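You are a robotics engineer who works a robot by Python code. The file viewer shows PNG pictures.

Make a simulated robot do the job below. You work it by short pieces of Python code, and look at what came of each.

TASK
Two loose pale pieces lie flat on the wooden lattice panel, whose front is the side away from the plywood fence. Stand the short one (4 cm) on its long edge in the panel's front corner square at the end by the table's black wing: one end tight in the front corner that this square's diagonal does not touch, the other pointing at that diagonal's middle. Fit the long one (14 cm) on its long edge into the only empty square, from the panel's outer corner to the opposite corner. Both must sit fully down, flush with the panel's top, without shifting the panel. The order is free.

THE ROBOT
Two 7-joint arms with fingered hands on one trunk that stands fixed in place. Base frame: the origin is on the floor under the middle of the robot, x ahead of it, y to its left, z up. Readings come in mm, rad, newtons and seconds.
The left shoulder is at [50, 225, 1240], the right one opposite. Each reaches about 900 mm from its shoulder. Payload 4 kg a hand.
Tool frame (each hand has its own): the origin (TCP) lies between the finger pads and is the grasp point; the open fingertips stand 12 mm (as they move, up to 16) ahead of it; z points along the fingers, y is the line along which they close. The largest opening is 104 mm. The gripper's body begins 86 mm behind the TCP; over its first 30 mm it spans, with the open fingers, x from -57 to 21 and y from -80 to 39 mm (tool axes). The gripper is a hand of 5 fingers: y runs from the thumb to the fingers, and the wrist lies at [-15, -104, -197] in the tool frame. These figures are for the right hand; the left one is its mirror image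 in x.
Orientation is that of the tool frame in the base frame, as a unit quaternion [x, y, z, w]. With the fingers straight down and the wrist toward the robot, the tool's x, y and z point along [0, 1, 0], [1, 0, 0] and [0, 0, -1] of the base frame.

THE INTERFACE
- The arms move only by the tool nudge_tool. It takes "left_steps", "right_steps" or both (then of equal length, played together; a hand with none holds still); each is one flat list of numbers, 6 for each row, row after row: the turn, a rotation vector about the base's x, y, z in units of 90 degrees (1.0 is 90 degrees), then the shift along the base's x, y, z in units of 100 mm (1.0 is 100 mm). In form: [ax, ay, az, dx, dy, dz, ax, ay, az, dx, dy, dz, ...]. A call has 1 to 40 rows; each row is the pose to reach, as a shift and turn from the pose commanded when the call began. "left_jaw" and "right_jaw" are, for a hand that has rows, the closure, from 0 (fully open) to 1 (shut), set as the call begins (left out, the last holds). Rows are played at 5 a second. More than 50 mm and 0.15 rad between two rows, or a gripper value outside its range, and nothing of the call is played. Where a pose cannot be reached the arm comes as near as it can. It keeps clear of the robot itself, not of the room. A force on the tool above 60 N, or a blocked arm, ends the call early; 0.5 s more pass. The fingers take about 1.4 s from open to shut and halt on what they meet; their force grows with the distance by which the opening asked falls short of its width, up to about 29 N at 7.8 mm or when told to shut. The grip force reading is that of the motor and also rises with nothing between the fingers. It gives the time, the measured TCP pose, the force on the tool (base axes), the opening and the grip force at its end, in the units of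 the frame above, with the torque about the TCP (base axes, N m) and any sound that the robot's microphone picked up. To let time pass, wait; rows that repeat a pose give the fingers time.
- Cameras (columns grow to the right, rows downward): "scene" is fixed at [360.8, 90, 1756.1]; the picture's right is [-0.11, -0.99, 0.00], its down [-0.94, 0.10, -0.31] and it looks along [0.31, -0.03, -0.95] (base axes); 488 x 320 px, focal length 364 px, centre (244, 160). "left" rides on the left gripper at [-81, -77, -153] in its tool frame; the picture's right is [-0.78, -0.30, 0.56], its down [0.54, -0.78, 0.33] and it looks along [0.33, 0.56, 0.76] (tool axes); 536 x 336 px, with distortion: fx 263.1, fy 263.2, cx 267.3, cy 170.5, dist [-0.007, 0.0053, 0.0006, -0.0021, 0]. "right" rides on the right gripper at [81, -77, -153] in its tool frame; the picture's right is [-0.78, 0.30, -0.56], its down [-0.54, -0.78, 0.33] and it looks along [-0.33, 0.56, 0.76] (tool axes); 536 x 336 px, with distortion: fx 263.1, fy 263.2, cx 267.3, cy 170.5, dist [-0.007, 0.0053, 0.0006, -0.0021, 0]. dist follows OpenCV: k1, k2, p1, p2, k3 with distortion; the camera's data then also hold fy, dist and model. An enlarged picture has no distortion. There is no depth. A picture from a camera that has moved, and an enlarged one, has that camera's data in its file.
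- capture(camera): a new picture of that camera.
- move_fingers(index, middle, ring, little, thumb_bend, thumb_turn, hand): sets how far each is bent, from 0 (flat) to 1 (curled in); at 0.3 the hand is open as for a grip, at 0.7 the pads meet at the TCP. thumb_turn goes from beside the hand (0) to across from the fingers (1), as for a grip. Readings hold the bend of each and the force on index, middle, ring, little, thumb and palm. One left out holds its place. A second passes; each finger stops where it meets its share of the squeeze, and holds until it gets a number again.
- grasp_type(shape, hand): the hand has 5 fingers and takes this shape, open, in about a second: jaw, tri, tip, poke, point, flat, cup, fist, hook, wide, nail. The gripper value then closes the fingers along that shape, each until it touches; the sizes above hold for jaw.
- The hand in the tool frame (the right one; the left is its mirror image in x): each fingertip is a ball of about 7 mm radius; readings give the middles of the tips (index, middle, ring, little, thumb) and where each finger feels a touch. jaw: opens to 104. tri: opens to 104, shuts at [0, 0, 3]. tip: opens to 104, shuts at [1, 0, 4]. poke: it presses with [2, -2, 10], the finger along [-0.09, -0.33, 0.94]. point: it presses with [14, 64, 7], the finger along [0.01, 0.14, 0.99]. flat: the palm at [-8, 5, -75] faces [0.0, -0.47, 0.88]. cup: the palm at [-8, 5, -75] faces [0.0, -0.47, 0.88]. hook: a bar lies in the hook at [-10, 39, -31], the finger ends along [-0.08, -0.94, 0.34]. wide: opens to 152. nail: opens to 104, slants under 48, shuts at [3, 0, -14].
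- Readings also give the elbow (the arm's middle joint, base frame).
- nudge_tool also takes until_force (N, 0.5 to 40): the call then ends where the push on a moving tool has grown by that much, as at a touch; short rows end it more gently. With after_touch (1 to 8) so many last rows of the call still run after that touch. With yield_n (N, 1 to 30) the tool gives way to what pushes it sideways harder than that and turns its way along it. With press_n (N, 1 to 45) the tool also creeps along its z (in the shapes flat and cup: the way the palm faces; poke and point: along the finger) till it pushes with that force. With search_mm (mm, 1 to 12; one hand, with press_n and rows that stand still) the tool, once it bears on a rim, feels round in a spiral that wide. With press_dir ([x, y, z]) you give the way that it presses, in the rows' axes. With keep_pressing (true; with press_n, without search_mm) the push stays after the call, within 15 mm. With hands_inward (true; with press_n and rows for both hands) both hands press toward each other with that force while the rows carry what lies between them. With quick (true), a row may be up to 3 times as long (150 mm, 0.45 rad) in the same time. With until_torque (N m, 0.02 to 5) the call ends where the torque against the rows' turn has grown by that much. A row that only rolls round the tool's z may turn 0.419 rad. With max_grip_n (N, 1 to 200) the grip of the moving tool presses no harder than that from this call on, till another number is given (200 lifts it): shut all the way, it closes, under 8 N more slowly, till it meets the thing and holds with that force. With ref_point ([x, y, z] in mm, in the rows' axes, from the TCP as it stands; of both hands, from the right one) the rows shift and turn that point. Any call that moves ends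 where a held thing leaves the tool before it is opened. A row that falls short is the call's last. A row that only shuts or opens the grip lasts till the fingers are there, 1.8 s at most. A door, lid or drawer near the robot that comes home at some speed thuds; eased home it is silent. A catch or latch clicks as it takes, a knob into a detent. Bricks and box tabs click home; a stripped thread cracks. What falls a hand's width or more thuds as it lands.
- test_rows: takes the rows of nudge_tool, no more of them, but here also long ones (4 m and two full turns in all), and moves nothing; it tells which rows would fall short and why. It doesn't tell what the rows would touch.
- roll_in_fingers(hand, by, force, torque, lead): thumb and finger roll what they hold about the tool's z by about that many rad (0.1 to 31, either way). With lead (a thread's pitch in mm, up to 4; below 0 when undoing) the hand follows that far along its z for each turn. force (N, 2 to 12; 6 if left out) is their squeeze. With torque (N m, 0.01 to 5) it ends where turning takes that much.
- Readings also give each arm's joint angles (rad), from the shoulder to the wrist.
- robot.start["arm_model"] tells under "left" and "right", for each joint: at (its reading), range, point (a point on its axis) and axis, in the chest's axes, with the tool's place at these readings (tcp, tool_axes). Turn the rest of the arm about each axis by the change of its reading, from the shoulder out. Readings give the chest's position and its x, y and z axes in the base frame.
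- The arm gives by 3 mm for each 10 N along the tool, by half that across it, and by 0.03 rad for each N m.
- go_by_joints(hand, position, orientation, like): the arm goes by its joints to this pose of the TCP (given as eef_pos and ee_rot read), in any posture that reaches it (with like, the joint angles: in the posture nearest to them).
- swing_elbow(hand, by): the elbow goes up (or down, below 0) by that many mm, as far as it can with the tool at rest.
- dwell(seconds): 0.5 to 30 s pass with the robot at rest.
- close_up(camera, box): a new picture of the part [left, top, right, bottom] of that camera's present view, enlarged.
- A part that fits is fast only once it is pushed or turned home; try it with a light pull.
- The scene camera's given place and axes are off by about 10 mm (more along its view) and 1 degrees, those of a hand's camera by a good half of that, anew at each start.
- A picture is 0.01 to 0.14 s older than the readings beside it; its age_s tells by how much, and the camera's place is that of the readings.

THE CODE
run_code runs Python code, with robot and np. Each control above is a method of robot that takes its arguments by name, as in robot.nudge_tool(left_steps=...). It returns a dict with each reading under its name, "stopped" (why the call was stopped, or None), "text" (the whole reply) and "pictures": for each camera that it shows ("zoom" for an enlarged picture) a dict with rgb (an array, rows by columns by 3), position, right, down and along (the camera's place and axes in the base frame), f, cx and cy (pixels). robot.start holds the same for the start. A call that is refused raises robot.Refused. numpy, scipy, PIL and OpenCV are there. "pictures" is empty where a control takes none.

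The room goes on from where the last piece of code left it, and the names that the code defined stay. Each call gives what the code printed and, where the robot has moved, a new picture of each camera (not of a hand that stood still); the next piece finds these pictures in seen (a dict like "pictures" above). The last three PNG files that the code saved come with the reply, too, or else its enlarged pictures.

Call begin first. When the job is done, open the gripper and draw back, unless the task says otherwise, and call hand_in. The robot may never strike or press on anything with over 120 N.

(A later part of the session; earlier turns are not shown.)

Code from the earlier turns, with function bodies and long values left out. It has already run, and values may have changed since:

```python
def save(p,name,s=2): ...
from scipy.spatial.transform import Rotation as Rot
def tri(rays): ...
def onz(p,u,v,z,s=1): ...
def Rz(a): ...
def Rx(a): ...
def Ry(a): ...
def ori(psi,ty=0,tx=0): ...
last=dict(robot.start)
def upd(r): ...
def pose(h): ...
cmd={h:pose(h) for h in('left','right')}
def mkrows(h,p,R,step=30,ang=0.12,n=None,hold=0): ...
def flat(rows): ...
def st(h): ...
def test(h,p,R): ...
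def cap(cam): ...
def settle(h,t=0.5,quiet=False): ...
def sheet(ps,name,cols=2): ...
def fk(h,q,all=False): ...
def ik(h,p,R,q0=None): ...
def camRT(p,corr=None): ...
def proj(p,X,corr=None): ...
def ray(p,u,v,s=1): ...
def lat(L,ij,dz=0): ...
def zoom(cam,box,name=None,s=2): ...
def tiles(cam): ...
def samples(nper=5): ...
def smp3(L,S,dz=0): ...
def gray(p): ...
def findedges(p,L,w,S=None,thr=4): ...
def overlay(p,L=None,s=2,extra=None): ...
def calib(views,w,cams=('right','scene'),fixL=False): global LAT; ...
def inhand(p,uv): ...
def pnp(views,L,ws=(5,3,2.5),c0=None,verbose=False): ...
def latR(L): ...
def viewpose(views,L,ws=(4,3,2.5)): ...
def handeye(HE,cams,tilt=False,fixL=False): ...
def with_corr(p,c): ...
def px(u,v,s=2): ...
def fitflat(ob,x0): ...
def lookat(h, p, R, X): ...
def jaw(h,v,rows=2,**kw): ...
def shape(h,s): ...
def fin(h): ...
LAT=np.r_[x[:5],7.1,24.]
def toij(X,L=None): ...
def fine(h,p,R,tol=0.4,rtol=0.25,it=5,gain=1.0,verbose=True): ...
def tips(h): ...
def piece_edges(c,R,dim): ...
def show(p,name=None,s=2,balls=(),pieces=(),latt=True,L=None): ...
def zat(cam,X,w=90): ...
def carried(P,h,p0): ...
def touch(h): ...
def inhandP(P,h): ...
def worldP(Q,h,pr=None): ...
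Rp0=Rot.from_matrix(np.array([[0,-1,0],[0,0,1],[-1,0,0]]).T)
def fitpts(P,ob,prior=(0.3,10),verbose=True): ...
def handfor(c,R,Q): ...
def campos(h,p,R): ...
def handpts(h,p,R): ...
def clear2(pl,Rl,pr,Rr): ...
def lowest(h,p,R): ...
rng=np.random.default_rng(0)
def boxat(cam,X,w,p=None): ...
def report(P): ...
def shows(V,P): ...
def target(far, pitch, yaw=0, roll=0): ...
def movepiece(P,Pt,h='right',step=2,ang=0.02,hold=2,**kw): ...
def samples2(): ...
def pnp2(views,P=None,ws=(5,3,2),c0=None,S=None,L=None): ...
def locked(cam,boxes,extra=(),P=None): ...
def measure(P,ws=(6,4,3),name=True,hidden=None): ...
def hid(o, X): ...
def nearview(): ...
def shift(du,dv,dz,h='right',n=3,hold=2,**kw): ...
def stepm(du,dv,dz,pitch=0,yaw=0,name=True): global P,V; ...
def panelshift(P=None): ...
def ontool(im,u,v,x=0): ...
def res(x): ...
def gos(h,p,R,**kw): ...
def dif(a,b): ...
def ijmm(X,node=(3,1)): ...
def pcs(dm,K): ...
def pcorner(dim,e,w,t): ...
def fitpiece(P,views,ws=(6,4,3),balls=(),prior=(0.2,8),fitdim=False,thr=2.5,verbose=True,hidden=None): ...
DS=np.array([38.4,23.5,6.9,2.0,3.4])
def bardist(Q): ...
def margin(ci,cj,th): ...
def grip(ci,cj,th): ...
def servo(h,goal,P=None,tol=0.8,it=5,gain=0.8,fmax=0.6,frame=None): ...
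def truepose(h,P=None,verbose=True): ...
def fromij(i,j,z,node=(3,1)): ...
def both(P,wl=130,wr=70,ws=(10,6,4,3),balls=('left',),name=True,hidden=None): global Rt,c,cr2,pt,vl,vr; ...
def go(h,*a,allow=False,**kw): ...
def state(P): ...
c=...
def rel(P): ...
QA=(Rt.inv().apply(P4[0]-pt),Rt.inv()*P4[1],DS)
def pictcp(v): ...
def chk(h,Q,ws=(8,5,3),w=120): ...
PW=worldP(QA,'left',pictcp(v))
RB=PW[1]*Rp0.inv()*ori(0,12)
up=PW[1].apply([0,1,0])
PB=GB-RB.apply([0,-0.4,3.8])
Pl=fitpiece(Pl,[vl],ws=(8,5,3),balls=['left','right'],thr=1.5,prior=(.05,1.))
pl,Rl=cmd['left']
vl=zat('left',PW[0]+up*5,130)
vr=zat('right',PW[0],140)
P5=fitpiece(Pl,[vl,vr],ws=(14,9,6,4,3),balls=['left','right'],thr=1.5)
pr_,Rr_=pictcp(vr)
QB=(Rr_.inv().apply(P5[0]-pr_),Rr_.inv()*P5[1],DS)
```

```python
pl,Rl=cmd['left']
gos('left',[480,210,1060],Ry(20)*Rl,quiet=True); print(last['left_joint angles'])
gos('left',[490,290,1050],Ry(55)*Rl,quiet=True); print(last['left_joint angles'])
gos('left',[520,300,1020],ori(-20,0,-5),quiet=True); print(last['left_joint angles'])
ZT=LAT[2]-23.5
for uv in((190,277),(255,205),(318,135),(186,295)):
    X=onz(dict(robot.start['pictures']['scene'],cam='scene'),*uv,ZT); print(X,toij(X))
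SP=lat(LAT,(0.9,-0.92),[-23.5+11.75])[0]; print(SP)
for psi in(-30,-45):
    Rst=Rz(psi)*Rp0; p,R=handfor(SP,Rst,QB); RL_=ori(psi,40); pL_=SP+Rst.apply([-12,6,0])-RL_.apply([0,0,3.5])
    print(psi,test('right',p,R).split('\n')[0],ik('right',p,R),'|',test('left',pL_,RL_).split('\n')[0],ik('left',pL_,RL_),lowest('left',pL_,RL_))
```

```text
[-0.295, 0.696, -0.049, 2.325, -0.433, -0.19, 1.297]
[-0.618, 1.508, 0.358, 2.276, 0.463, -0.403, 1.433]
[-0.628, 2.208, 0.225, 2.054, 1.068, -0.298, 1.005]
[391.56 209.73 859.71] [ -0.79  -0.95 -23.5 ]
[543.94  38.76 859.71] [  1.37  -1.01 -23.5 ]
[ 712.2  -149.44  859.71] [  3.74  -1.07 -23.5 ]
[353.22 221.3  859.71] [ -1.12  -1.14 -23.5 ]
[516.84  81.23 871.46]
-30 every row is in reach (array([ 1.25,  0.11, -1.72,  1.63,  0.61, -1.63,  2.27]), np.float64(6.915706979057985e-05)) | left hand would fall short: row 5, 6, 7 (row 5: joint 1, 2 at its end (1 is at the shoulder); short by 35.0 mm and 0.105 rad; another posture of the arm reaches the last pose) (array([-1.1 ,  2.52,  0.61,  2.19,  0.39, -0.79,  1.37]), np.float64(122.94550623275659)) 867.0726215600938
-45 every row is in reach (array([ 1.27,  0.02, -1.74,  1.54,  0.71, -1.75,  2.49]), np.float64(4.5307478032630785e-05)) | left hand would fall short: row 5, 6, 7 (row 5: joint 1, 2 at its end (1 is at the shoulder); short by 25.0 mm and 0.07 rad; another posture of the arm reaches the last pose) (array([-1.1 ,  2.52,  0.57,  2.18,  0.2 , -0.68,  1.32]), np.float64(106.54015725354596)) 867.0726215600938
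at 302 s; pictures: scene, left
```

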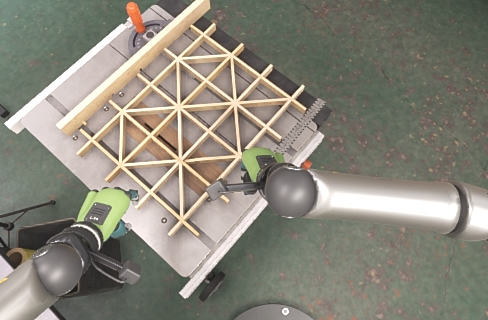

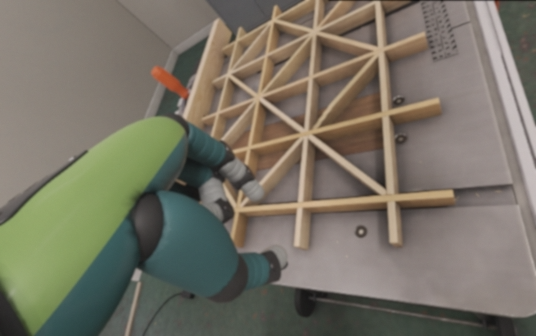

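```python
gos('left',[500,460,1150],ori(-20),quiet=True)
q,e=ik('left',[500,470,1160],ori(-20),[0.9,1.1,-0.5,1.8,1.2,-1.5,0]); print(q,e,last['left_joint angles'])
r=upd(robot.go_by_joints(hand='left',position=[500,470,1160],orientation=[float(a) for a in ori(-20).as_quat()],like=[float(a) for a in q])); cmd['left']=pose('left'); st('left'); print(last['left_joint angles'])
SP=lat(LAT,(0.55,-0.60),[-23.5+11.75])[0]; print(SP)
for psi in(-30,-45):
    Rst=Rz(psi)*Rp0; p,R=handfor(SP,Rst,QB); RL_=ori(psi,40); pL_=SP+Rst.apply([-12,6,0])-RL_.apply([0,0,3.5])
    print(psi,test('right',p,R).split('\n')[0],ik('right',p,R),'|',test('left',pL_,RL_).split('\n')[0],ik('left',pL_,RL_),lowest('left',pL_,RL_))
```

```text
[ 0.73  1.28 -0.18  1.71  1.48 -1.52 -0.11] 0.0015160395123801726 [-0.225, 2.524, -0.365, 1.738, 0.127, 0.546, 2.051]
left t 307.9 pos [ 500.5  469.6 1160.7] err [0. 0. 0.] rerr [0. 0. 0.] F [0.0, -0.4, 0.6] open 37.5 ff [0.0, 0.0, 0.0, 0.1, 0.0, 0.1] stop None
[0.731, 1.304, -0.194, 1.707, 1.504, -1.494, -0.108]
[516.04 131.57 871.46]
-30 every row is in reach (array([ 1.24, -0.03, -1.72,  1.49,  0.62, -1.63,  2.27]), np.float64(9.023004949012669e-05)) | every row is in reach (array([ 0.64,  0.55, -1.13,  2.  , -0.07, -1.53,  0.37]), np.float64(0.0022723828600663258)) 867.0726215600938
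-45 every row is in reach (array([ 1.25, -0.12, -1.72,  1.38,  0.71, -1.75,  2.47]), np.float64(6.147164975031266e-05)) | every row is in reach (array([ 0.58,  0.65, -1.06,  2.05,  0.02, -1.28,  0.17]), np.float64(0.00015733683199190828)) 867.0726215600938
at 308 s; pictures: scene, left
```

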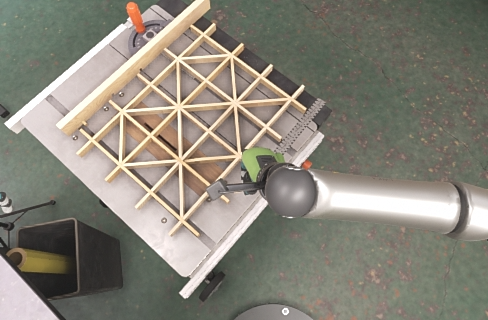

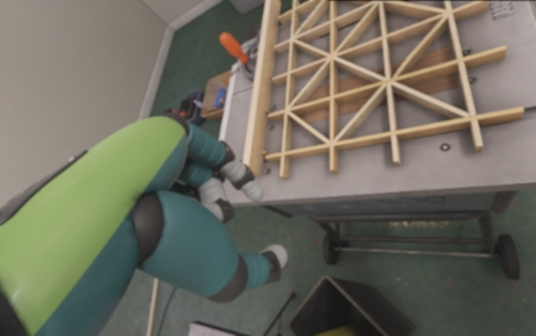

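```python
psi=-35; Rst=Rz(psi)*Rp0; pS,RSt=handfor(SP,Rst,QB)
gos('right',pS+[0,0,90],RSt,step=12,ang=.07,quiet=True)
gos('right',pS+[0,0,15],RSt,step=8,hold=2); fin('right')
best=[]
for k in range(6000):
    R=ori(rng.uniform(-120,-20),rng.uniform(-20,35),rng.uniform(-45,10)); p=np.array([rng.uniform(480,680),rng.uniform(200,380),rng.uniform(930,1000)])
    uv,d_=lookat('left',p,R,SP)
    if not(330<uv[0]<480 and 50<uv[1]<280) or lowest('left',p,R)<925: continue
    if np.linalg.norm(p+R.apply([15,-104,-197])-[50,225,1240])>645: continue
    cl=min(clear2(p,R,pS+[0,0,z],RSt) for z in(0,50,100))
    if cl>55: best.append((np.linalg.norm(campos('left',p,R)-SP),p,R,uv,cl))
best.sort(key=lambda a:a[0])
for b in best[:6]: print(round(b[0]),b[1],campos('left',b[1],b[2]),b[3],round(b[4]),test('left',b[1],b[2]).split('\n')[0][:60])
```

```text
right t 312.8 pos [513.5 123.4 889.9] err [-0.19  0.52 -0.78] rerr [-0.13 -0.04  0.16] F [-0.4, -0.1, 0.9] open 1.8 ff [5.9, 0.0, 0.0, 0.1, 6.0, 0.0] stop None
tip open 1.8 bend [0.68, 1.0, 1.0, 1.0, 0.69, 1.0] tips [[0.7, 8.4, 4.4], [-8.6, -1.8, -59.1], [-24.8, -4.3, -66.4], [-36.5, -4.5, -71.3], [-0.7, -10.4, 2.8]] f [5.9, 0.0, 0.0, 0.1, 6.0, 0.0] 5.7
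242 [636.21 213.52 956.75] [501.08 342.61 987.98] [454.95  76.85] 59 every row is in reach
246 [653.45 203.1  953.27] [ 523.96  313.27 1036.91] [450.17  60.01] 60 every row is in reach
261 [636.13 203.01 959.95] [ 524.33  340.64 1026.71] [404.53  74.16] 58 every row is in reach
264 [589.17 239.23 961.78] [ 436.89  308.27 1050.89] [462.17 204.61] 57 every row is in reach
266 [649.31 206.23 969.15] [ 534.9   345.32 1028.01] [461.49  95.43] 83 every row is in reach
267 [620.93 211.53 949.75] [ 514.44  342.79 1035.37] [396.22 109.07] 60 every row is in reach
at 313 s; pictures: scene, right
```

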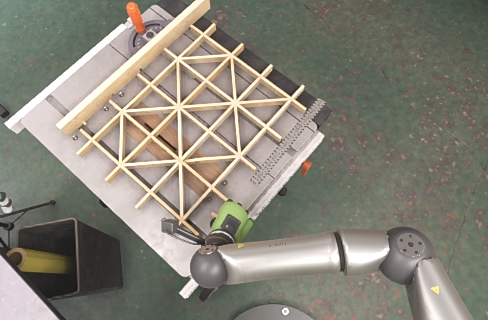

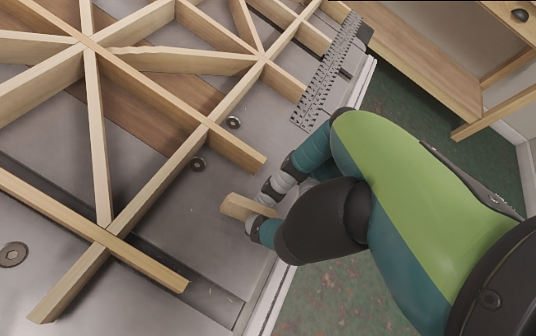

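```python
_,pv,Rv,_,_=best[4]
gos('left',pv+[0,90,70],Rv,quiet=True); gos('left',pv,Rv,step=15,hold=2); settle('left',quiet=True); print(last['left_joint angles'])
P5=both(worldP(QB,'right'),wl=80,wr=130,ws=(16,10,6,4,3),balls=('right',))
def stand(P,R0_):
    e=(R0_.inv()*P[1]).as_rotvec(degrees=True); zs=[(P[0]+P[1].apply(pcorner(DS,*k)))[2]-ZT for k in((-1,-1,1),(-1,-1,-1),(1,-1,1),(1,-1,-1))]
    print('c',P[0],'roll,yaw,pitch',e,'bottom z',np.array(zs))
stand(P5,Rst)
```

```text
left t 317.7 pos [650.5 207.1 968.6] err [ 1.19  0.87 -0.55] rerr [ 0.09 -0.31  0.37] F [-0.3, -0.2, 0.2] open 37.5 ff [0.0, 0.1, 0.0, 0.0, 0.0, 0.0] stop None
[0.803, 0.51, -0.347, 1.052, 1.773, -1.447, -1.71]
fit n 175 med 0.3 d [ 0.01 -2.17 -2.99] rot [-1.64 -0.83  0.15] dim [38.4 23.5  6.9  2.   3.4]
c [518.07 130.55 883.57] roll,yaw,pitch [-1.48 -0.68  0.39] bottom z [12.09 11.91 12.32 12.14]
at 318 s; pictures: scene, left, a.png, b.png
```

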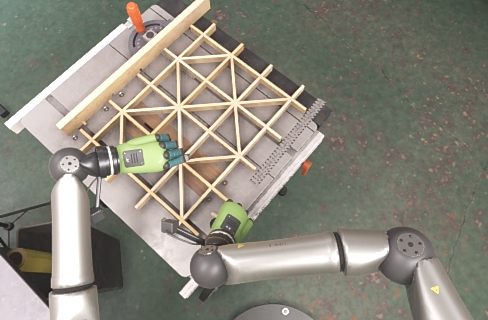

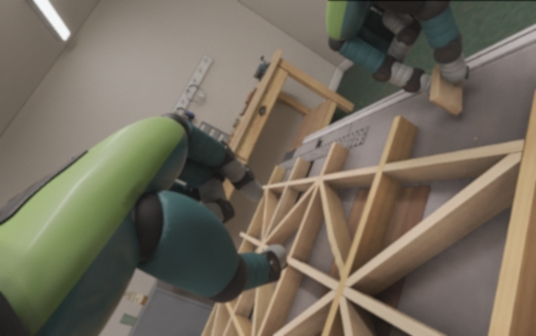

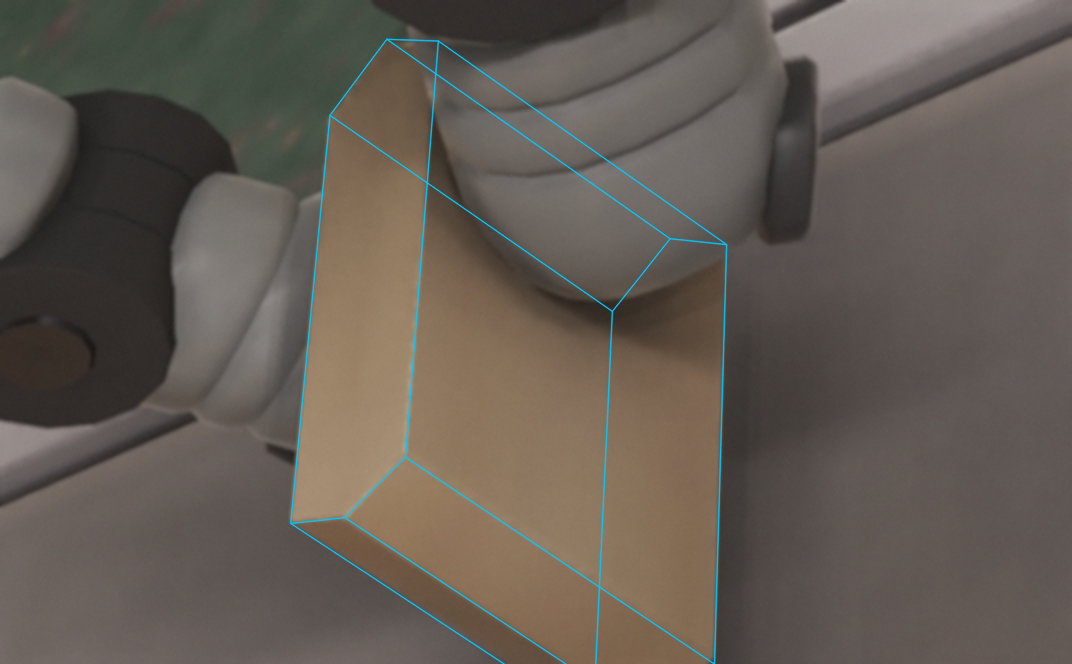

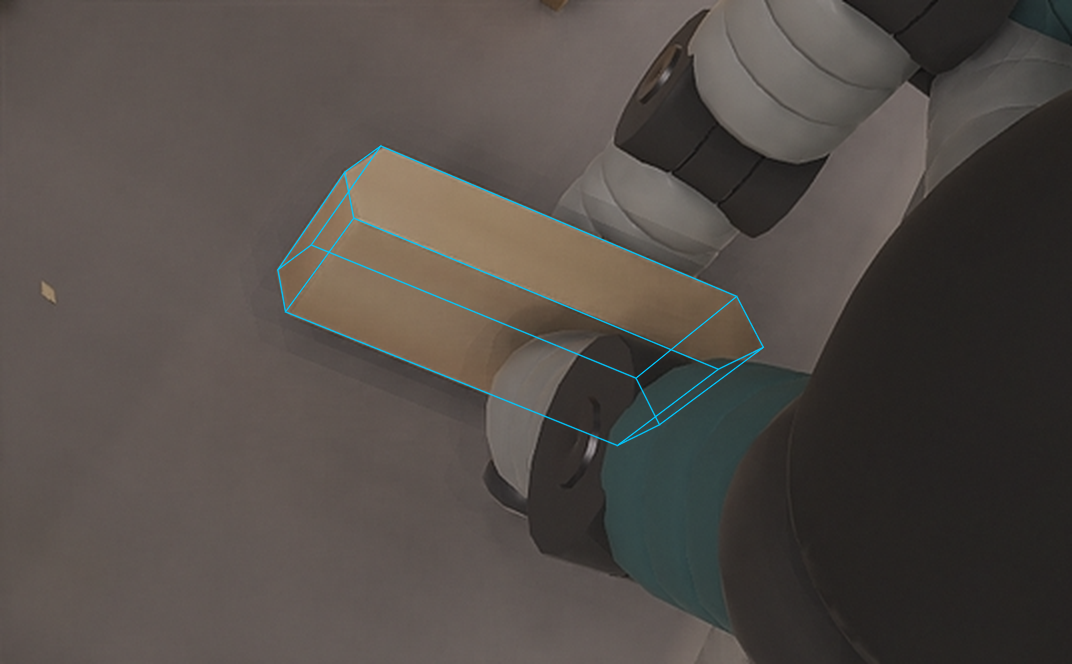

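```python
Pt=(np.array([P5[0][0],P5[0][1],ZT+11.75+2]),Rst,DS)
P5=movepiece(P5,Pt,'right',step=2)
P5=both(P5,wl=110,wr=130,ws=(9,6,4,3),balls=('right',),name=False); stand(P5,Rst)
go('right',cmd['right'][0]+[0,0,-(P5[0][2]-ZT-11.75)-0.5],n=4,hold=4); settle('right',1.0)
P5=both((np.r_[P5[0][:2],ZT+11.75],Rst,DS),wl=110,wr=130,ws=(9,6,4,3),balls=('right',)); stand(P5,Rst)
```

```text
right t 319.9 pos [516.  123.5 880.8] err [2.39 0.62 0.29] rerr [ 0.2   0.12 -0.08] F [0.5, -0.3, -1.0] open 1.8 ff [5.9, 0.1, 0.0, 0.1, 6.0, 0.0] stop None
fit n 181 med 0.25 d [-0.38  0.06 -0.85] rot [-0.24 -0.36  0.06] dim [38.4 23.5  6.9  2.   3.4]
c [518.99 130.37 873.51] roll,yaw,pitch [-0.24 -0.36  0.06] bottom z [2.06 2.03 2.09 2.06]
right t 321.6 pos [512.8 123.5 877.2] err [-0.81  0.62 -0.75] rerr [ 0.2   0.12 -0.08] F [0.3, -0.2, 1.7] open 1.8 ff [6.7, 0.0, 0.1, 0.0, 6.0, 0.0] stop None
right t 322.6 pos [512.8 123.5 877.2] err [-0.81  0.62 -0.75] rerr [ 0.2   0.12 -0.08] F [0.5, 0.5, 3.0] open 1.8 ff [6.6, 0.0, 0.0, 0.0, 6.2, 0.0] stop None
fit n 192 med 0.29 d [0.32 0.34 0.59] rot [ 0.67 -0.14  0.38] dim [38.4 23.5  6.9  2.   3.4]
c [518.32 130.45 871.8 ] roll,yaw,pitch [ 0.67 -0.14  0.38] bottom z [0.19 0.27 0.4  0.48]
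at 323 s; pictures: scene, right, a.png, b.png
```

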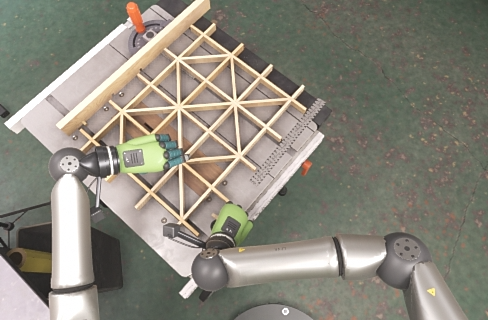

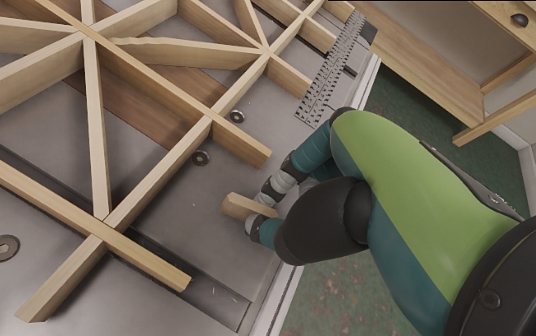

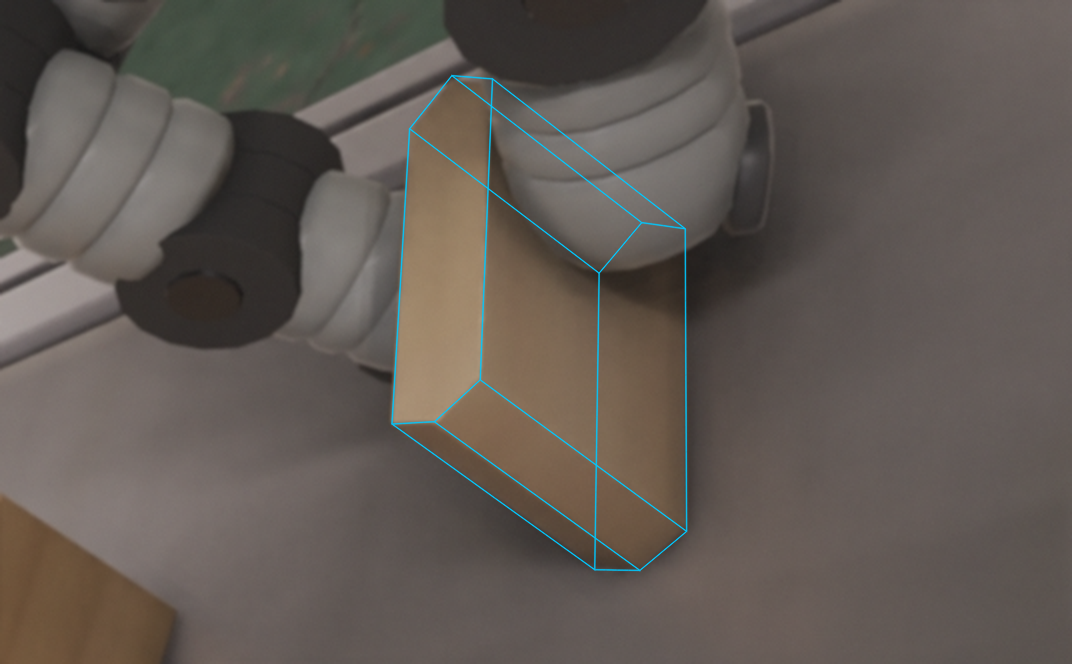

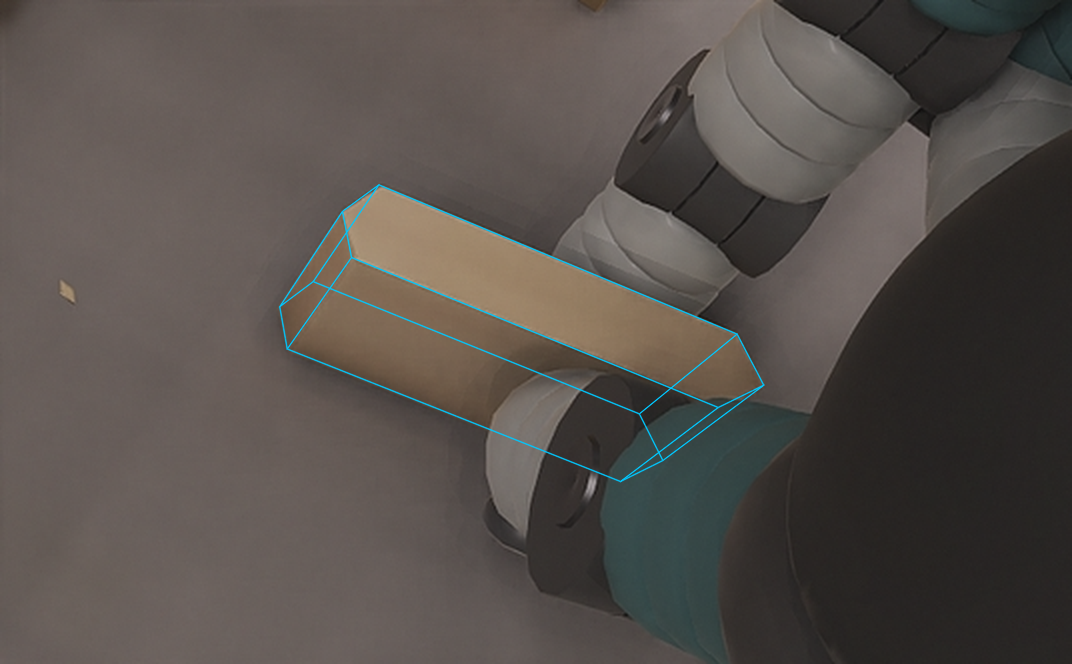

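```python
go('right',cmd['right'][0]+[0,0,0.6],n=2,hold=3)
jaw('right',0.89,rows=5); fin('right'); print(touch('right'))
s1=with_corr(zat('left',P5[0],130),c)
jaw('right',0.76,rows=4); fin('right')
go('right',cmd['right'][0]+[0,0,40],step=4,hold=2); settle('right',quiet=True)
P5=both(P5,wl=110,wr=110,ws=(12,8,5,3),balls=('right',)); stand(P5,Rst); save(s1,'c.png')
```

```text
right t 323.7 pos [512.8 123.4 877.4] err [-0.81  0.52 -1.15] rerr [ 0.2   0.12 -0.08] F [0.1, -0.1, 0.8] open 1.8 ff [6.2, 0.1, 0.1, 0.0, 6.2, 0.0] stop None
tip open 8.5 bend [0.64, 0.93, 0.95, 0.96, 0.66, 1.0] tips [[0.1, 13.1, 5.4], [-8.6, -3.6, -47.0], [-25.4, -7.1, -55.5], [-37.1, -7.7, -62.5], [0.4, -14.5, 2.9]] f [0.0, 0.1, 0.0, 0.0, 0.1, 0.1] 0.1
[]
tip open 19.5 bend [0.6, 0.93, 0.95, 0.96, 0.62, 1.0] tips [[-0.1, 18.4, 5.9], [-9.6, -2.5, -46.4], [-25.4, -7.1, -55.5], [-37.1, -7.7, -62.5], [0.6, -20.0, 3.5]] f [0.0, 0.0, 0.0, 0.0, 0.1, 0.0] 0.1
right t 334.0 pos [513.5 125.5 917.8] err [-0.11  2.62 -0.75] rerr [ 0.2   0.12 -0.08] F [-0.1, -0.5, -0.4] open 19.5 ff [0.0, 0.2, 0.0, 0.0, 0.1, 0.0] stop None
fit n 227 med 0.27 d [ 0.17 -0.05  0.28] rot [ 0.    0.21 -0.04] dim [38.4 23.5  6.9  2.   3.4]
c [517.99 130.47 871.74] roll,yaw,pitch [0.67 0.07 0.34] bottom z [0.14 0.22 0.34 0.42]
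at 335 s; pictures: scene, right, a.png, b.png, c.png
```

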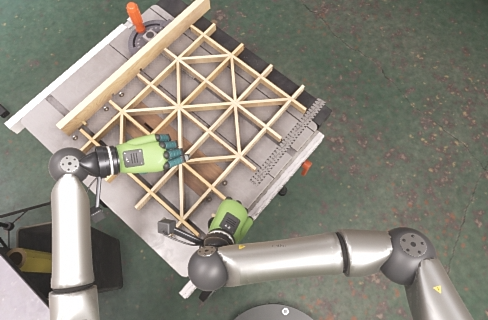

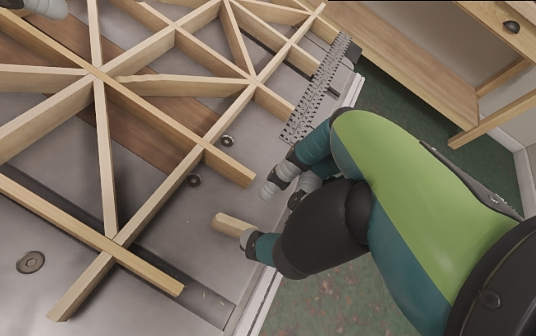

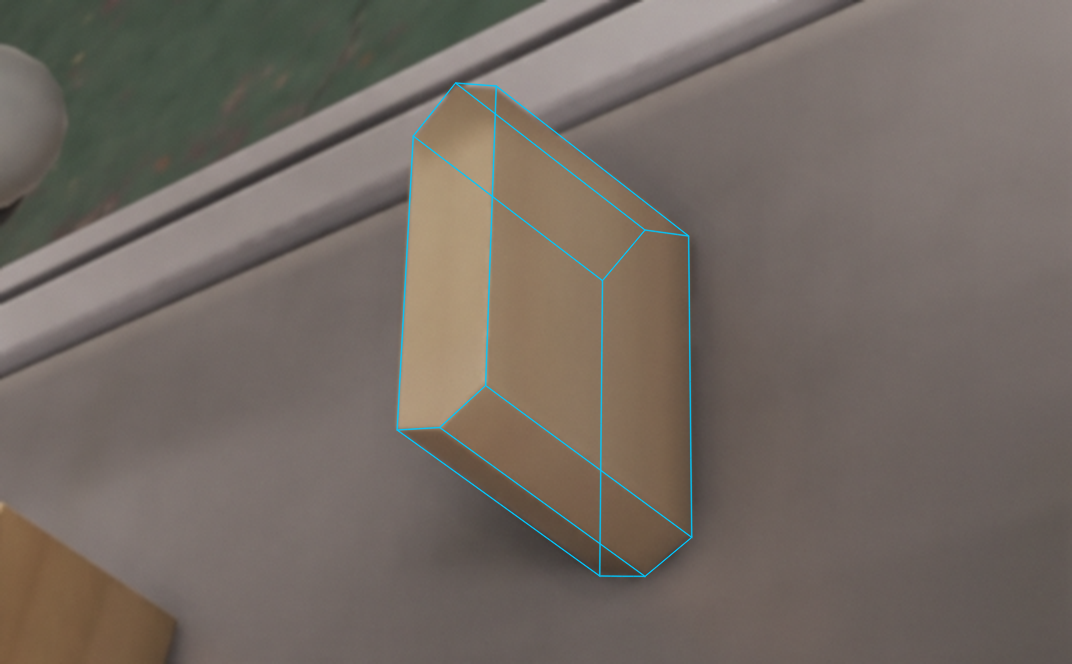

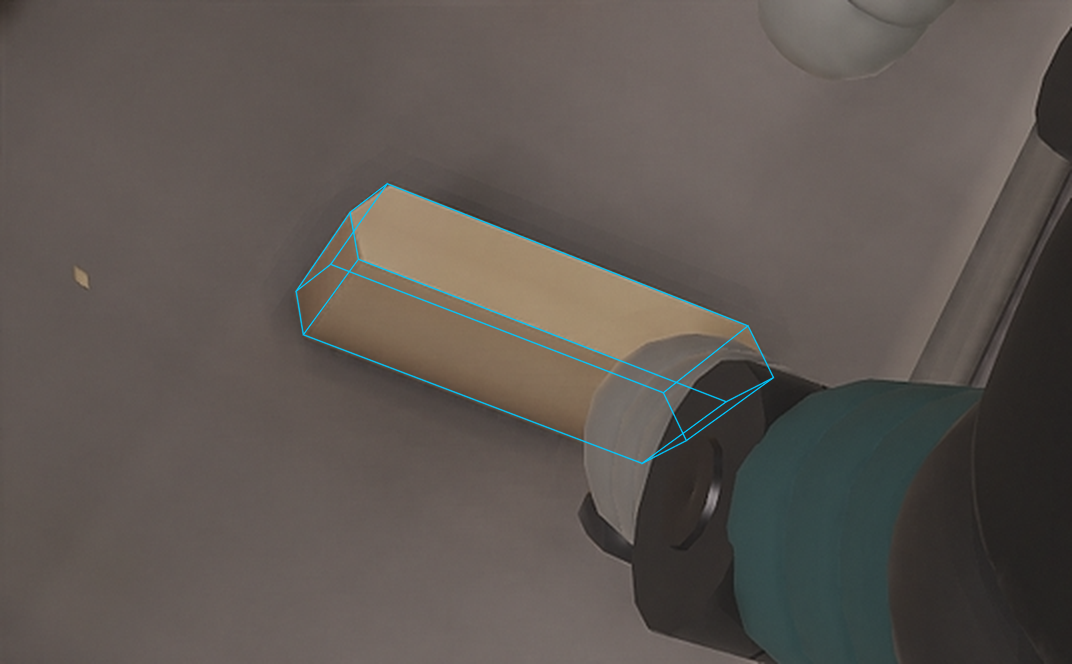

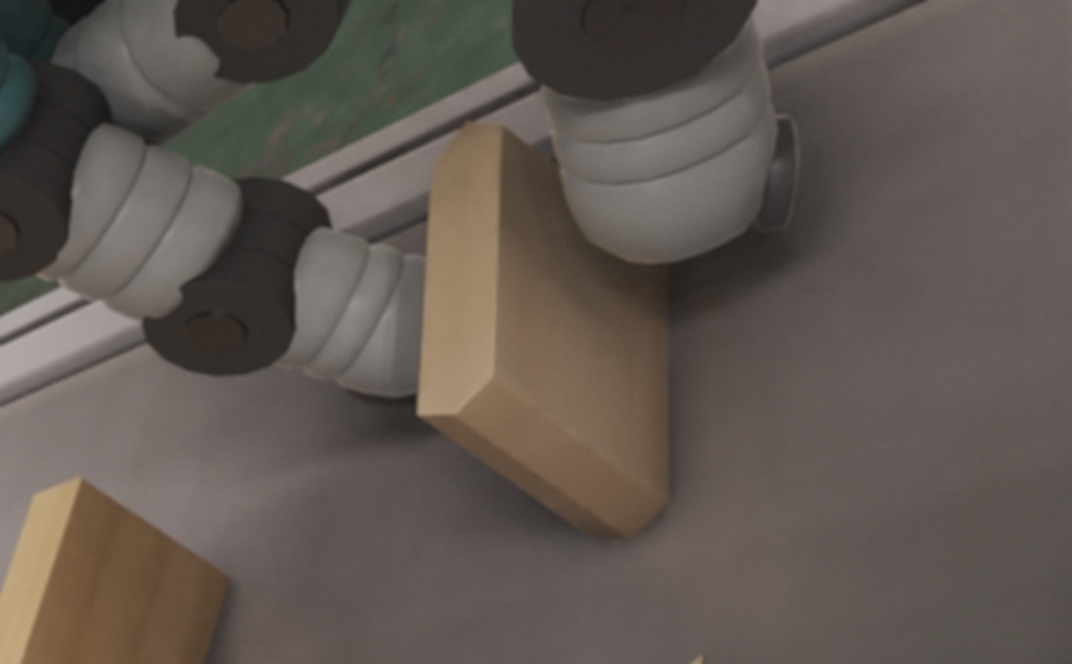

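```python
CN=lat(LAT,(3,0))[0]; uS=(lat(LAT,(4,1))[0]-CN); uS/=np.linalg.norm(uS); vS=np.cross([0,0,1],uS); CIN=CN+uS*3.55*2**.5
RF=Rot.from_matrix(np.array([-uS,[0,0,1],np.cross(-uS,[0,0,1])]).T)   # piece frame: +x sharp end toward the corner
def finalP(gap=0,lift=0,v=0): return (CIN+uS*(gap+19.2)+vS*v+[0,0,-11.75+lift],RF,DS)
def fingerpts(half):
    it=np.array([0,half-.5,4.2]); tt=np.array([0,-half-.6,2.9]); out=[]
    for a,b,r0,r1 in((it,it+[0,10.8,-10.8],7.4,8.6),(it+[0,10.8,-10.8],it+[0,20,-35],8.6,9.5),(tt,tt+[0,-6.5,-17],8,10),(tt+[0,-6.5,-17],tt+[0,-21,-50],10,12)):
        for f in np.linspace(0,1,6): out.append(np.r_[a+f*(b-a),r0+f*(r1-r0)])
    for sx in(-3,3): out+= [np.r_[it+[sx,3.5,7.6],1.2],np.r_[it+[sx,8,3],1.2],np.r_[tt+[sx,-7.3,6],1.2],np.r_[tt+[sx,-10.5,-3],1.2]]
    return np.array(out)
def latclear(X,r):
    t=np.array([toij(x) for x in X]); Q=(t[:,:2]-[3,1])*LAT[4]
    D=np.minimum.reduce([abs(Q[:,0]),abs(Q[:,1]),abs(Q[:,0]+Q[:,1])/2**.5,abs(Q[:,0]-Q[:,1])/2**.5,abs(abs(Q[:,0])-LAT[4]),abs(abs(Q[:,1])-LAT[4])])-3.55
    return np.hypot(np.maximum(D,0),np.maximum(t[:,2],0))-r
def gripF(P,x0,y0,tau):
    R=P[1]*Rp0.inv()*ori(0,tau); return P[0]+P[1].apply([x0,y0,0])-R.apply([0,-0.5,3.5]),R
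for tau in(38,41,44):
  for gap,lift in((0,0),(0,3),(0,5),(4,0),(4,2),(8,0),(10,0),(12,0)):
    p,R=gripF(finalP(gap,lift),-12,6.3,tau); o=[]
    for half in(9.3,13):
        F=fingerpts(half); o.append(latclear(p+R.apply(F[:,:3]),F[:,3]).min())
    print(tau,gap,lift,np.array(o),round(np.linalg.norm(p+R.apply([15,-104,-197])-[50,225,1239.4])),round(lowest('left',p,R)-LAT[2]),(campos('left',p,R)[2]-LAT[2]).round())
p,R=gripF(finalP(10,0),-12,6.3,41); print(p,test('left',p,R))
```

```text
38 0 0 [-4.33 -5.96] 662 -16 68.0
38 0 3 [-2.1  -3.32] 661 -13 71.0
38 0 5 [-0.34 -1.68] 660 -11 73.0
38 4 0 [-1.84 -4.16] 666 -16 68.0
38 4 2 [-0.87 -2.79] 665 -14 70.0
38 8 0 [-0.27 -1.74] 669 -16 68.0
38 10 0 [ 0.74 -1.02] 671 -16 68.0
38 12 0 [ 1.84 -0.12] 673 -16 68.0
41 0 0 [-4.76 -6.36] 656 -16 60.0
41 0 3 [-2.54 -3.67] 655 -13 63.0
41 0 5 [-0.76 -2.02] 654 -11 65.0
41 4 0 [-2.46 -4.59] 659 -16 60.0
41 4 2 [-1.3  -3.23] 659 -14 62.0
41 8 0 [-0.92 -2.38] 663 -16 60.0
41 10 0 [ 0.09 -1.67] 665 -16 60.0
41 12 0 [ 1.2  -0.78] 667 -16 60.0
44 0 0 [-5.19 -6.76] 650 -16 51.0
44 0 3 [-2.99 -4.02] 649 -13 54.0
44 0 5 [-1.2  -2.37] 648 -11 56.0
44 4 0 [-3.1  -5.01] 654 -16 51.0
44 4 2 [-1.73 -3.68] 653 -14 53.0
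44 8 0 [-1.59 -3.03] 657 -16 51.0
44 10 0 [-0.56 -2.34] 659 -16 51.0
44 12 0 [ 0.56 -1.44] 661 -16 51.0
[784.77 -15.63 880.4 ] every row is in reach
left fingertips at the last pose, as now bent (base frame): [[786.0, -40.0, 877.0], [759.0, -11.0, 920.0], [767.0, -8.0, 937.0], [771.0, -6.0, 949.0], [787.0, 11.0, 877.0]]
at 335 s; pictures: scene
```

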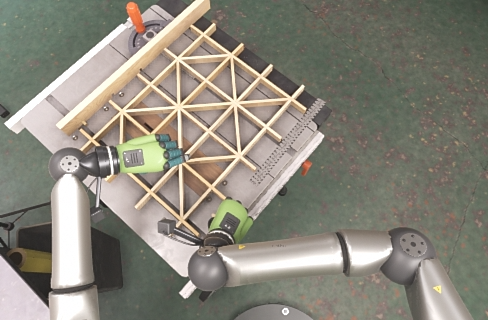

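```python
X0,Y0=-13.0,8.0
for tau in(36,38,40):
  for gap,v in((8,0),(8,1.5),(10,1.5)):
    p,R=gripF(finalP(gap,0,v),X0,Y0,tau); o=[]
    for half in(9.3,12.5):
        F=fingerpts(half); cl=latclear(p+R.apply(F[:,:3]),F[:,3]); o+=[cl[F[:,1]>0].min(),cl[F[:,1]<0].min()]
    print(tau,gap,v,np.array(o),round(np.linalg.norm(p+R.apply([15,-104,-197])-[50,225,1239.4])),test('left',p,R).split('\n')[0][:90])
# right hand out of the way, watching
gos('right',pS+[0,0,120],RSt,quiet=True)
PST=(np.r_[P5[0][:2],ZT+11.9],Rst,DS)
pG,RG=gripF(PST,X0,Y0,39)
best=[]
for k in range(8000):
    R=ori(rng.uniform(20,110),rng.uniform(-35,20),rng.uniform(-45,10)); p=np.array([rng.uniform(520,740),rng.uniform(-120,100),rng.uniform(920,1000)])
    uv,d_=lookat('right',p,R,SP)
    if not(50<uv[0]<210 and 50<uv[1]<280) or lowest('right',p,R)<915: continue
    if np.linalg.norm(p+R.apply([-15,-104,-197])-[50,-225,1240])>645: continue
    cl=min(clear2(pG+[0,0,z],RG,p,R) for z in(0,50,100))
    if cl>55: best.append((np.linalg.norm(campos('right',p,R)-SP),p,R,uv,cl))
best.sort(key=lambda a:a[0])
for b in best[:6]: print(round(b[0]),b[1],campos('right',b[1],b[2]),b[3],round(b[4]),test('right',b[1],b[2]).split('\n')[0][:60])
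```

```text
36 8 0 [1.92 4.4  0.32 2.96] 674 left hand would fall short: row 7 (row 7: the arm would meet the other arm; short by 10.0 
36 8 1.5 [2.61 3.7  1.21 2.18] 674 left hand would fall short: row 7 (row 7: the arm would meet the other arm; short by 10.0 
36 10 1.5 [3.62 4.65 2.05 3.17] 676 left hand would fall short: row 7 (row 7: the arm would meet the other arm; short by 10.0 
38 8 0 [1.49 3.89 0.05 2.45] 670 left hand would fall short: row 7 (row 7: the arm would meet the other arm; short by 10.0 
38 8 1.5 [2.18 3.19 0.78 1.77] 670 left hand would fall short: row 7 (row 7: the arm would meet the other arm; short by 10.0 
38 10 1.5 [3.19 4.14 1.62 2.66] 671 left hand would fall short: row 7 (row 7: the arm would meet the other arm; short by 10.0 
40 8 0 [ 1.05  3.38 -0.23  1.94] 666 every row is in reach
40 8 1.5 [1.75 2.68 0.35 1.36] 665 every row is in reach
40 10 1.5 [2.76 3.63 1.19 2.15] 667 every row is in reach
258 [650.09  73.28 943.15] [ 557.67  -65.02 1033.87] [ 69.37 155.56] 66 every row is in reach
264 [630.41  65.73 963.09] [ 519.08  -54.2  1058.59] [ 62.52 233.48] 57 every row is in reach
271 [642.03  43.33 939.28] [ 548.97  -29.38 1087.44] [ 84.35 143.59] 62 every row is in reach
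272 [584.49 -10.63 946.86] [ 452.99  -29.09 1082.02] [ 58.67 167.71] 65 every row is in reach
279 [588.61 -29.32 943.3 ] [ 420.48 -114.71  961.76] [100.99  66.98] 58 every row is in reach
280 [609.     2.92 950.72] [ 466.66 -112.42  999.04] [ 71.43 154.36] 65 every row is in reach
at 336 s; pictures: scene, right
```

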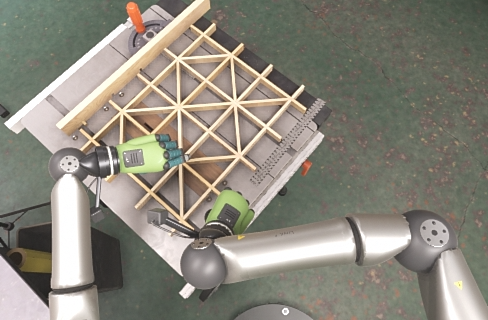

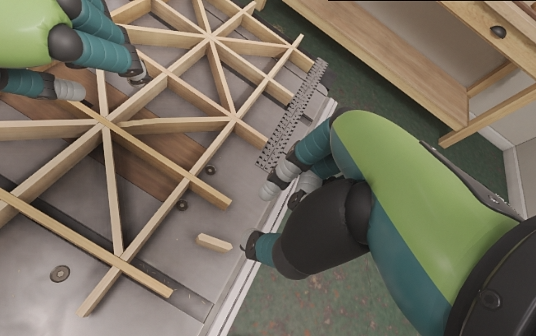

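```python
TAU=41; pG,RG=gripF(PST,X0,Y0,TAU)
_,pv,Rv,_,_=best[2]
gos('right',[560,-30,1040],ori(10,0,0),quiet=True)
gos('right',pv+[0,-30,50],Rv,quiet=True); gos('right',pv,Rv,step=12,quiet=True)
gos('left',[600,210,1010],ori(-60,25),jaw=0.78,quiet=True); print(last['left_joint angles'])
gos('left',pG+[0,0,70],RG,quiet=True); print(last['left_joint angles'])
gos('left',pG+[0,0,20],RG,step=8,hold=2); fin('left')
pt,Rt,c=servo('left',pG+[0,0,18],None,it=3,frame=Rst)
P5=both(PST,wl=140,wr=90,ws=(9,6,4,3),name=False); stand(P5,Rst)
show(vl,'a.png',pieces=[P5],balls=['left']); show(vr,'b.png',pieces=[P5],balls=['left'])
```

```text
[0.742, 0.698, -0.553, 1.854, 0.916, -1.307, -0.517]
[0.565, 0.475, -0.871, 2.122, -0.044, -1.609, 0.058]
left t 346.8 pos [525.2 139.7 902.4] err [0.66 0.75 0.15] rerr [ 0.32 -0.04  0.05] F [0.0, -0.1, 0.0] open 24.6 ff [0.1, 0.1, 0.0, 0.1, 0.0, 0.0] stop None
tip open 24.6 bend [0.61, 0.93, 0.95, 0.96, 0.61, 1.0] tips [[-1.2, 17.6, 4.2], [7.8, -4.1, -47.1], [25.1, -7.4, -55.4], [36.4, -8.0, -61.3], [0.2, -19.6, 2.9]] f [0.1, 0.1, 0.0, 0.1, 0.0, 0.0] 0.0
  err [-0.14  1.86  0.24] ff [0.1, 0.1, 0.0, 0.1, 0.0, 0.0]
  err [0.27 0.11 0.45] ff [0.0, 0.0, 0.0, 0.0, 0.0, 0.0]
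fit n 193 med 0.26 d [0.13 0.21 0.03] rot [ 0.47  0.07 -0.24] dim [38.4 23.5  6.9  2.   3.4]
c [517.88 130.38 871.81] roll,yaw,pitch [ 0.47  0.07 -0.24] bottom z [0.4  0.46 0.26 0.32]
at 348 s; pictures: scene, right, left, a.png, b.png
```

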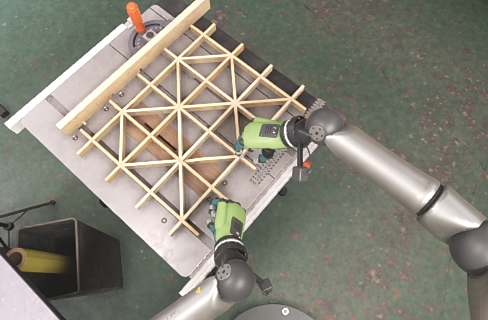

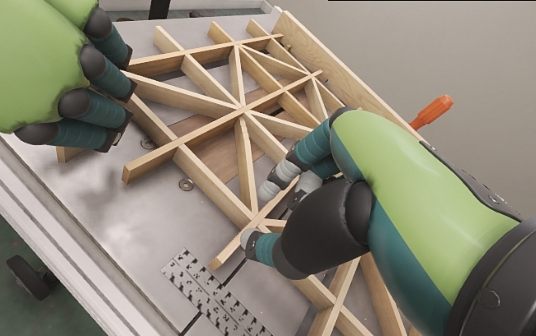

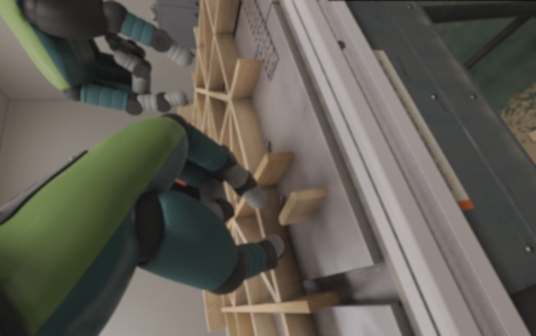

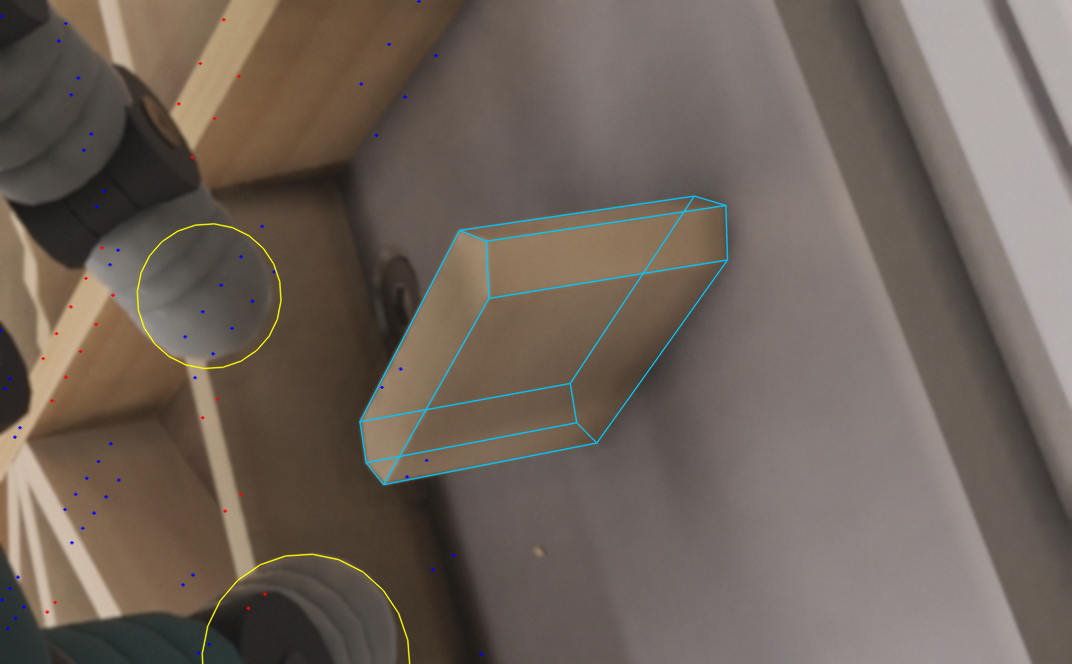

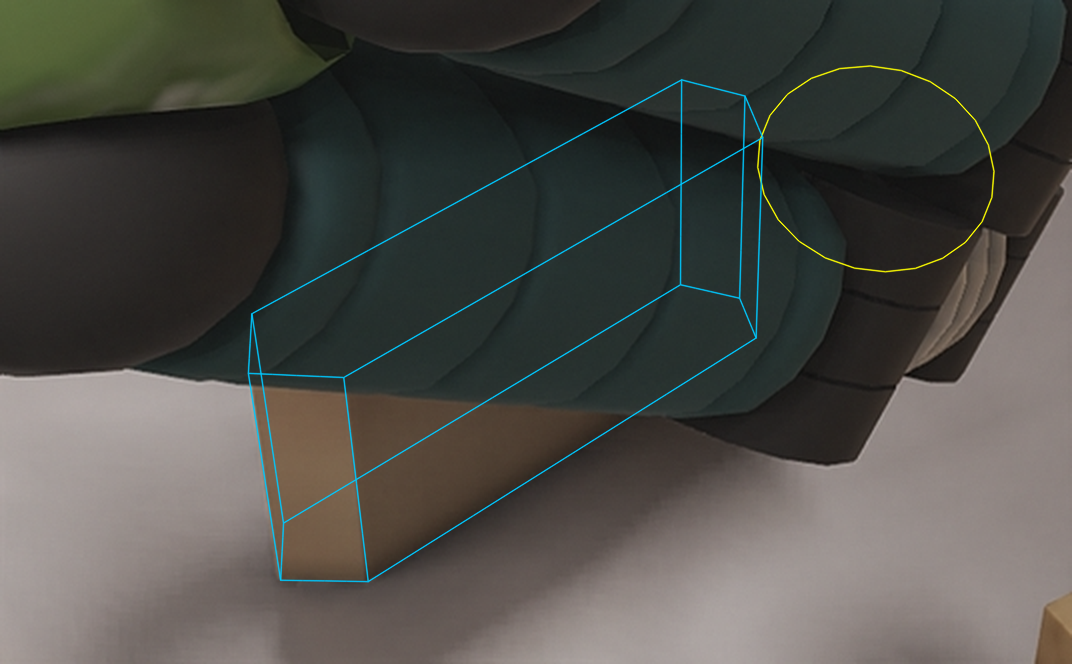

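```python
go('left',cmd['left'][0]+[0,0,-14],step=2,hold=3)
assert max(last['left_finger forces'])<0.4
pt,Rt,c=servo('left',pG,None,it=4,frame=Rst,tol=0.7,fmax=.4)
vl=with_corr(zat('left',PST[0],140),c); P5=fitpiece(PST,[vl],ws=(8,5,3),balls=['left'],thr=1.5,prior=(.03,1.)); fin('left')
print([P5[1].inv().apply(pt+Rt.apply(t)-P5[0]).round(1) for t in ([0,17.8,4.0],[0,-19.2,3])])
show(vl,'a.png',pieces=[P5])
```

```text
left t 350.0 pos [525.1 139.2 886.3] err [ 0.47  0.45 -0.46] rerr [ 0.32 -0.04  0.05] F [0.9, 0.7, 0.7] open 24.6 ff [0.0, 0.1, 0.0, 0.0, 0.0, 0.1] stop None
Traceback (most recent call last):
  File "code66", line 11, in truepose
    c0,_,_,_=pnp2([base],P,(7,5)); c,m,n,cov=pnp2([base]+zs,P,(4,3,2),c0=c0)
             ~~~~^^^^^^^^^^^^^^^^
  File "code39", line 34, in pnp2
    s=least_squares(full,c,x_scale='jac'); c=s.x
  File "code39", line 33, in full
    r=res(x); sc=max(.4,w/4); return np.r_[np.sign(r)*sc*np.sqrt(np.log1p((r/sc)**2)),(x-keep)/np.r_[[.004]*3,[1.5]*3]*.6]
  File "code39", line 31, in res
    def res(x): return np.concatenate([((proj(p,smp3(L,e[:,:4]),x)-e[:,4:6])*e[:,6:8]).sum(1) for p,e in zip(views,E) if len(e)])
                       ~~~~~~~~~~~~~~^^^^^^^^^^^^^^^^^^^^^^^^^^^^^^^^^^^^^^^^^^^^^^^^^^^^^^^^^^^^^^^^^^^^^^^^^^^^^^^^^^^^^^^^^^^^
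ValueError: need at least one array to concatenate
at 350 s; pictures: scene, left, 1107_zoom.png, 1108_zoom.png
```

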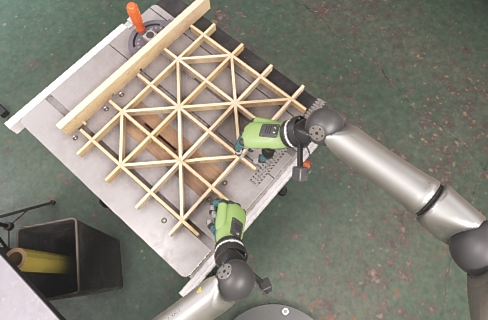

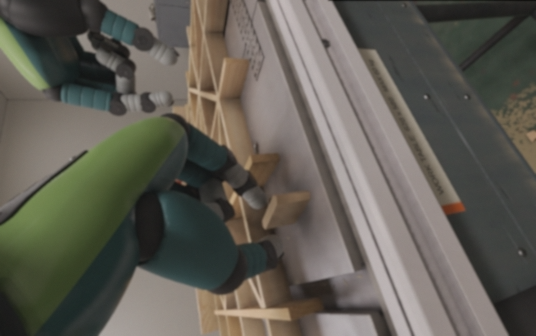

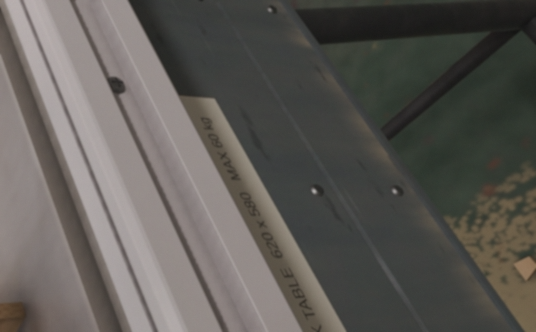

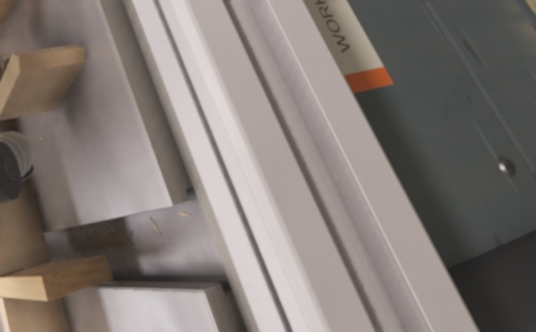

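```python
def relgrip(P,w=130,ws=(14,9,6,4,3),tipsT=([0,17.8,4.0],[0,-19.2,3])):
    v=zat('left',P[0],w); P2=fitpiece(P,[v],ws=ws,balls=['left'],thr=1.5,prior=(.004,3.)); p,R=pictcp(v)
    o=np.array([P2[1].inv().apply(p+R.apply(t)-P2[0]) for t in tipsT]); print(o); return o,P2,v
o,P6,v=relgrip(PST)
e=np.array([X0,Y0,0.3])-o.mean(0); print(e)
go('left',cmd['left'][0]+Rst.apply(e),step=1.5,hold=3); 
o,P6,v=relgrip(P6); fin('left')
show(v,'a.png',pieces=[P6],latt=False)
```

```text
fit n 130 med 0.25 d [ 0.07 -0.98  0.6 ] rot [ 0.45  0.07 -0.13] dim [38.4 23.5  6.9  2.   3.4]
[[-13.38  12.06 -18.67]
 [-12.73  13.22  18.32]]
[ 0.05 -4.64  0.47]
left t 351.5 pos [524.  139.6 881.8] err [-0.21  0.62 -0.32] rerr [ 0.32 -0.04  0.05] F [0.4, 0.0, -0.7] open 24.6 ff [0.1, 0.1, 0.0, 0.0, 0.1, 0.0] stop None
fit n 112 med 0.25 d [-2.23  0.74 -0.79] rot [ 0.16  0.19 -0.06] dim [38.4 23.5  6.9  2.   3.4]
[[-12.47   7.24 -17.67]
 [-11.9    8.44  19.32]]
tip open 24.6 bend [0.61, 0.93, 0.95, 0.96, 0.61, 1.0] tips [[-1.2, 17.6, 4.2], [7.8, -4.1, -47.1], [25.1, -7.4, -55.4], [36.4, -8.0, -61.3], [0.2, -19.6, 2.9]] f [0.1, 0.1, 0.0, 0.0, 0.1, 0.0] 0.1
at 352 s; pictures: scene, left, a.png
```

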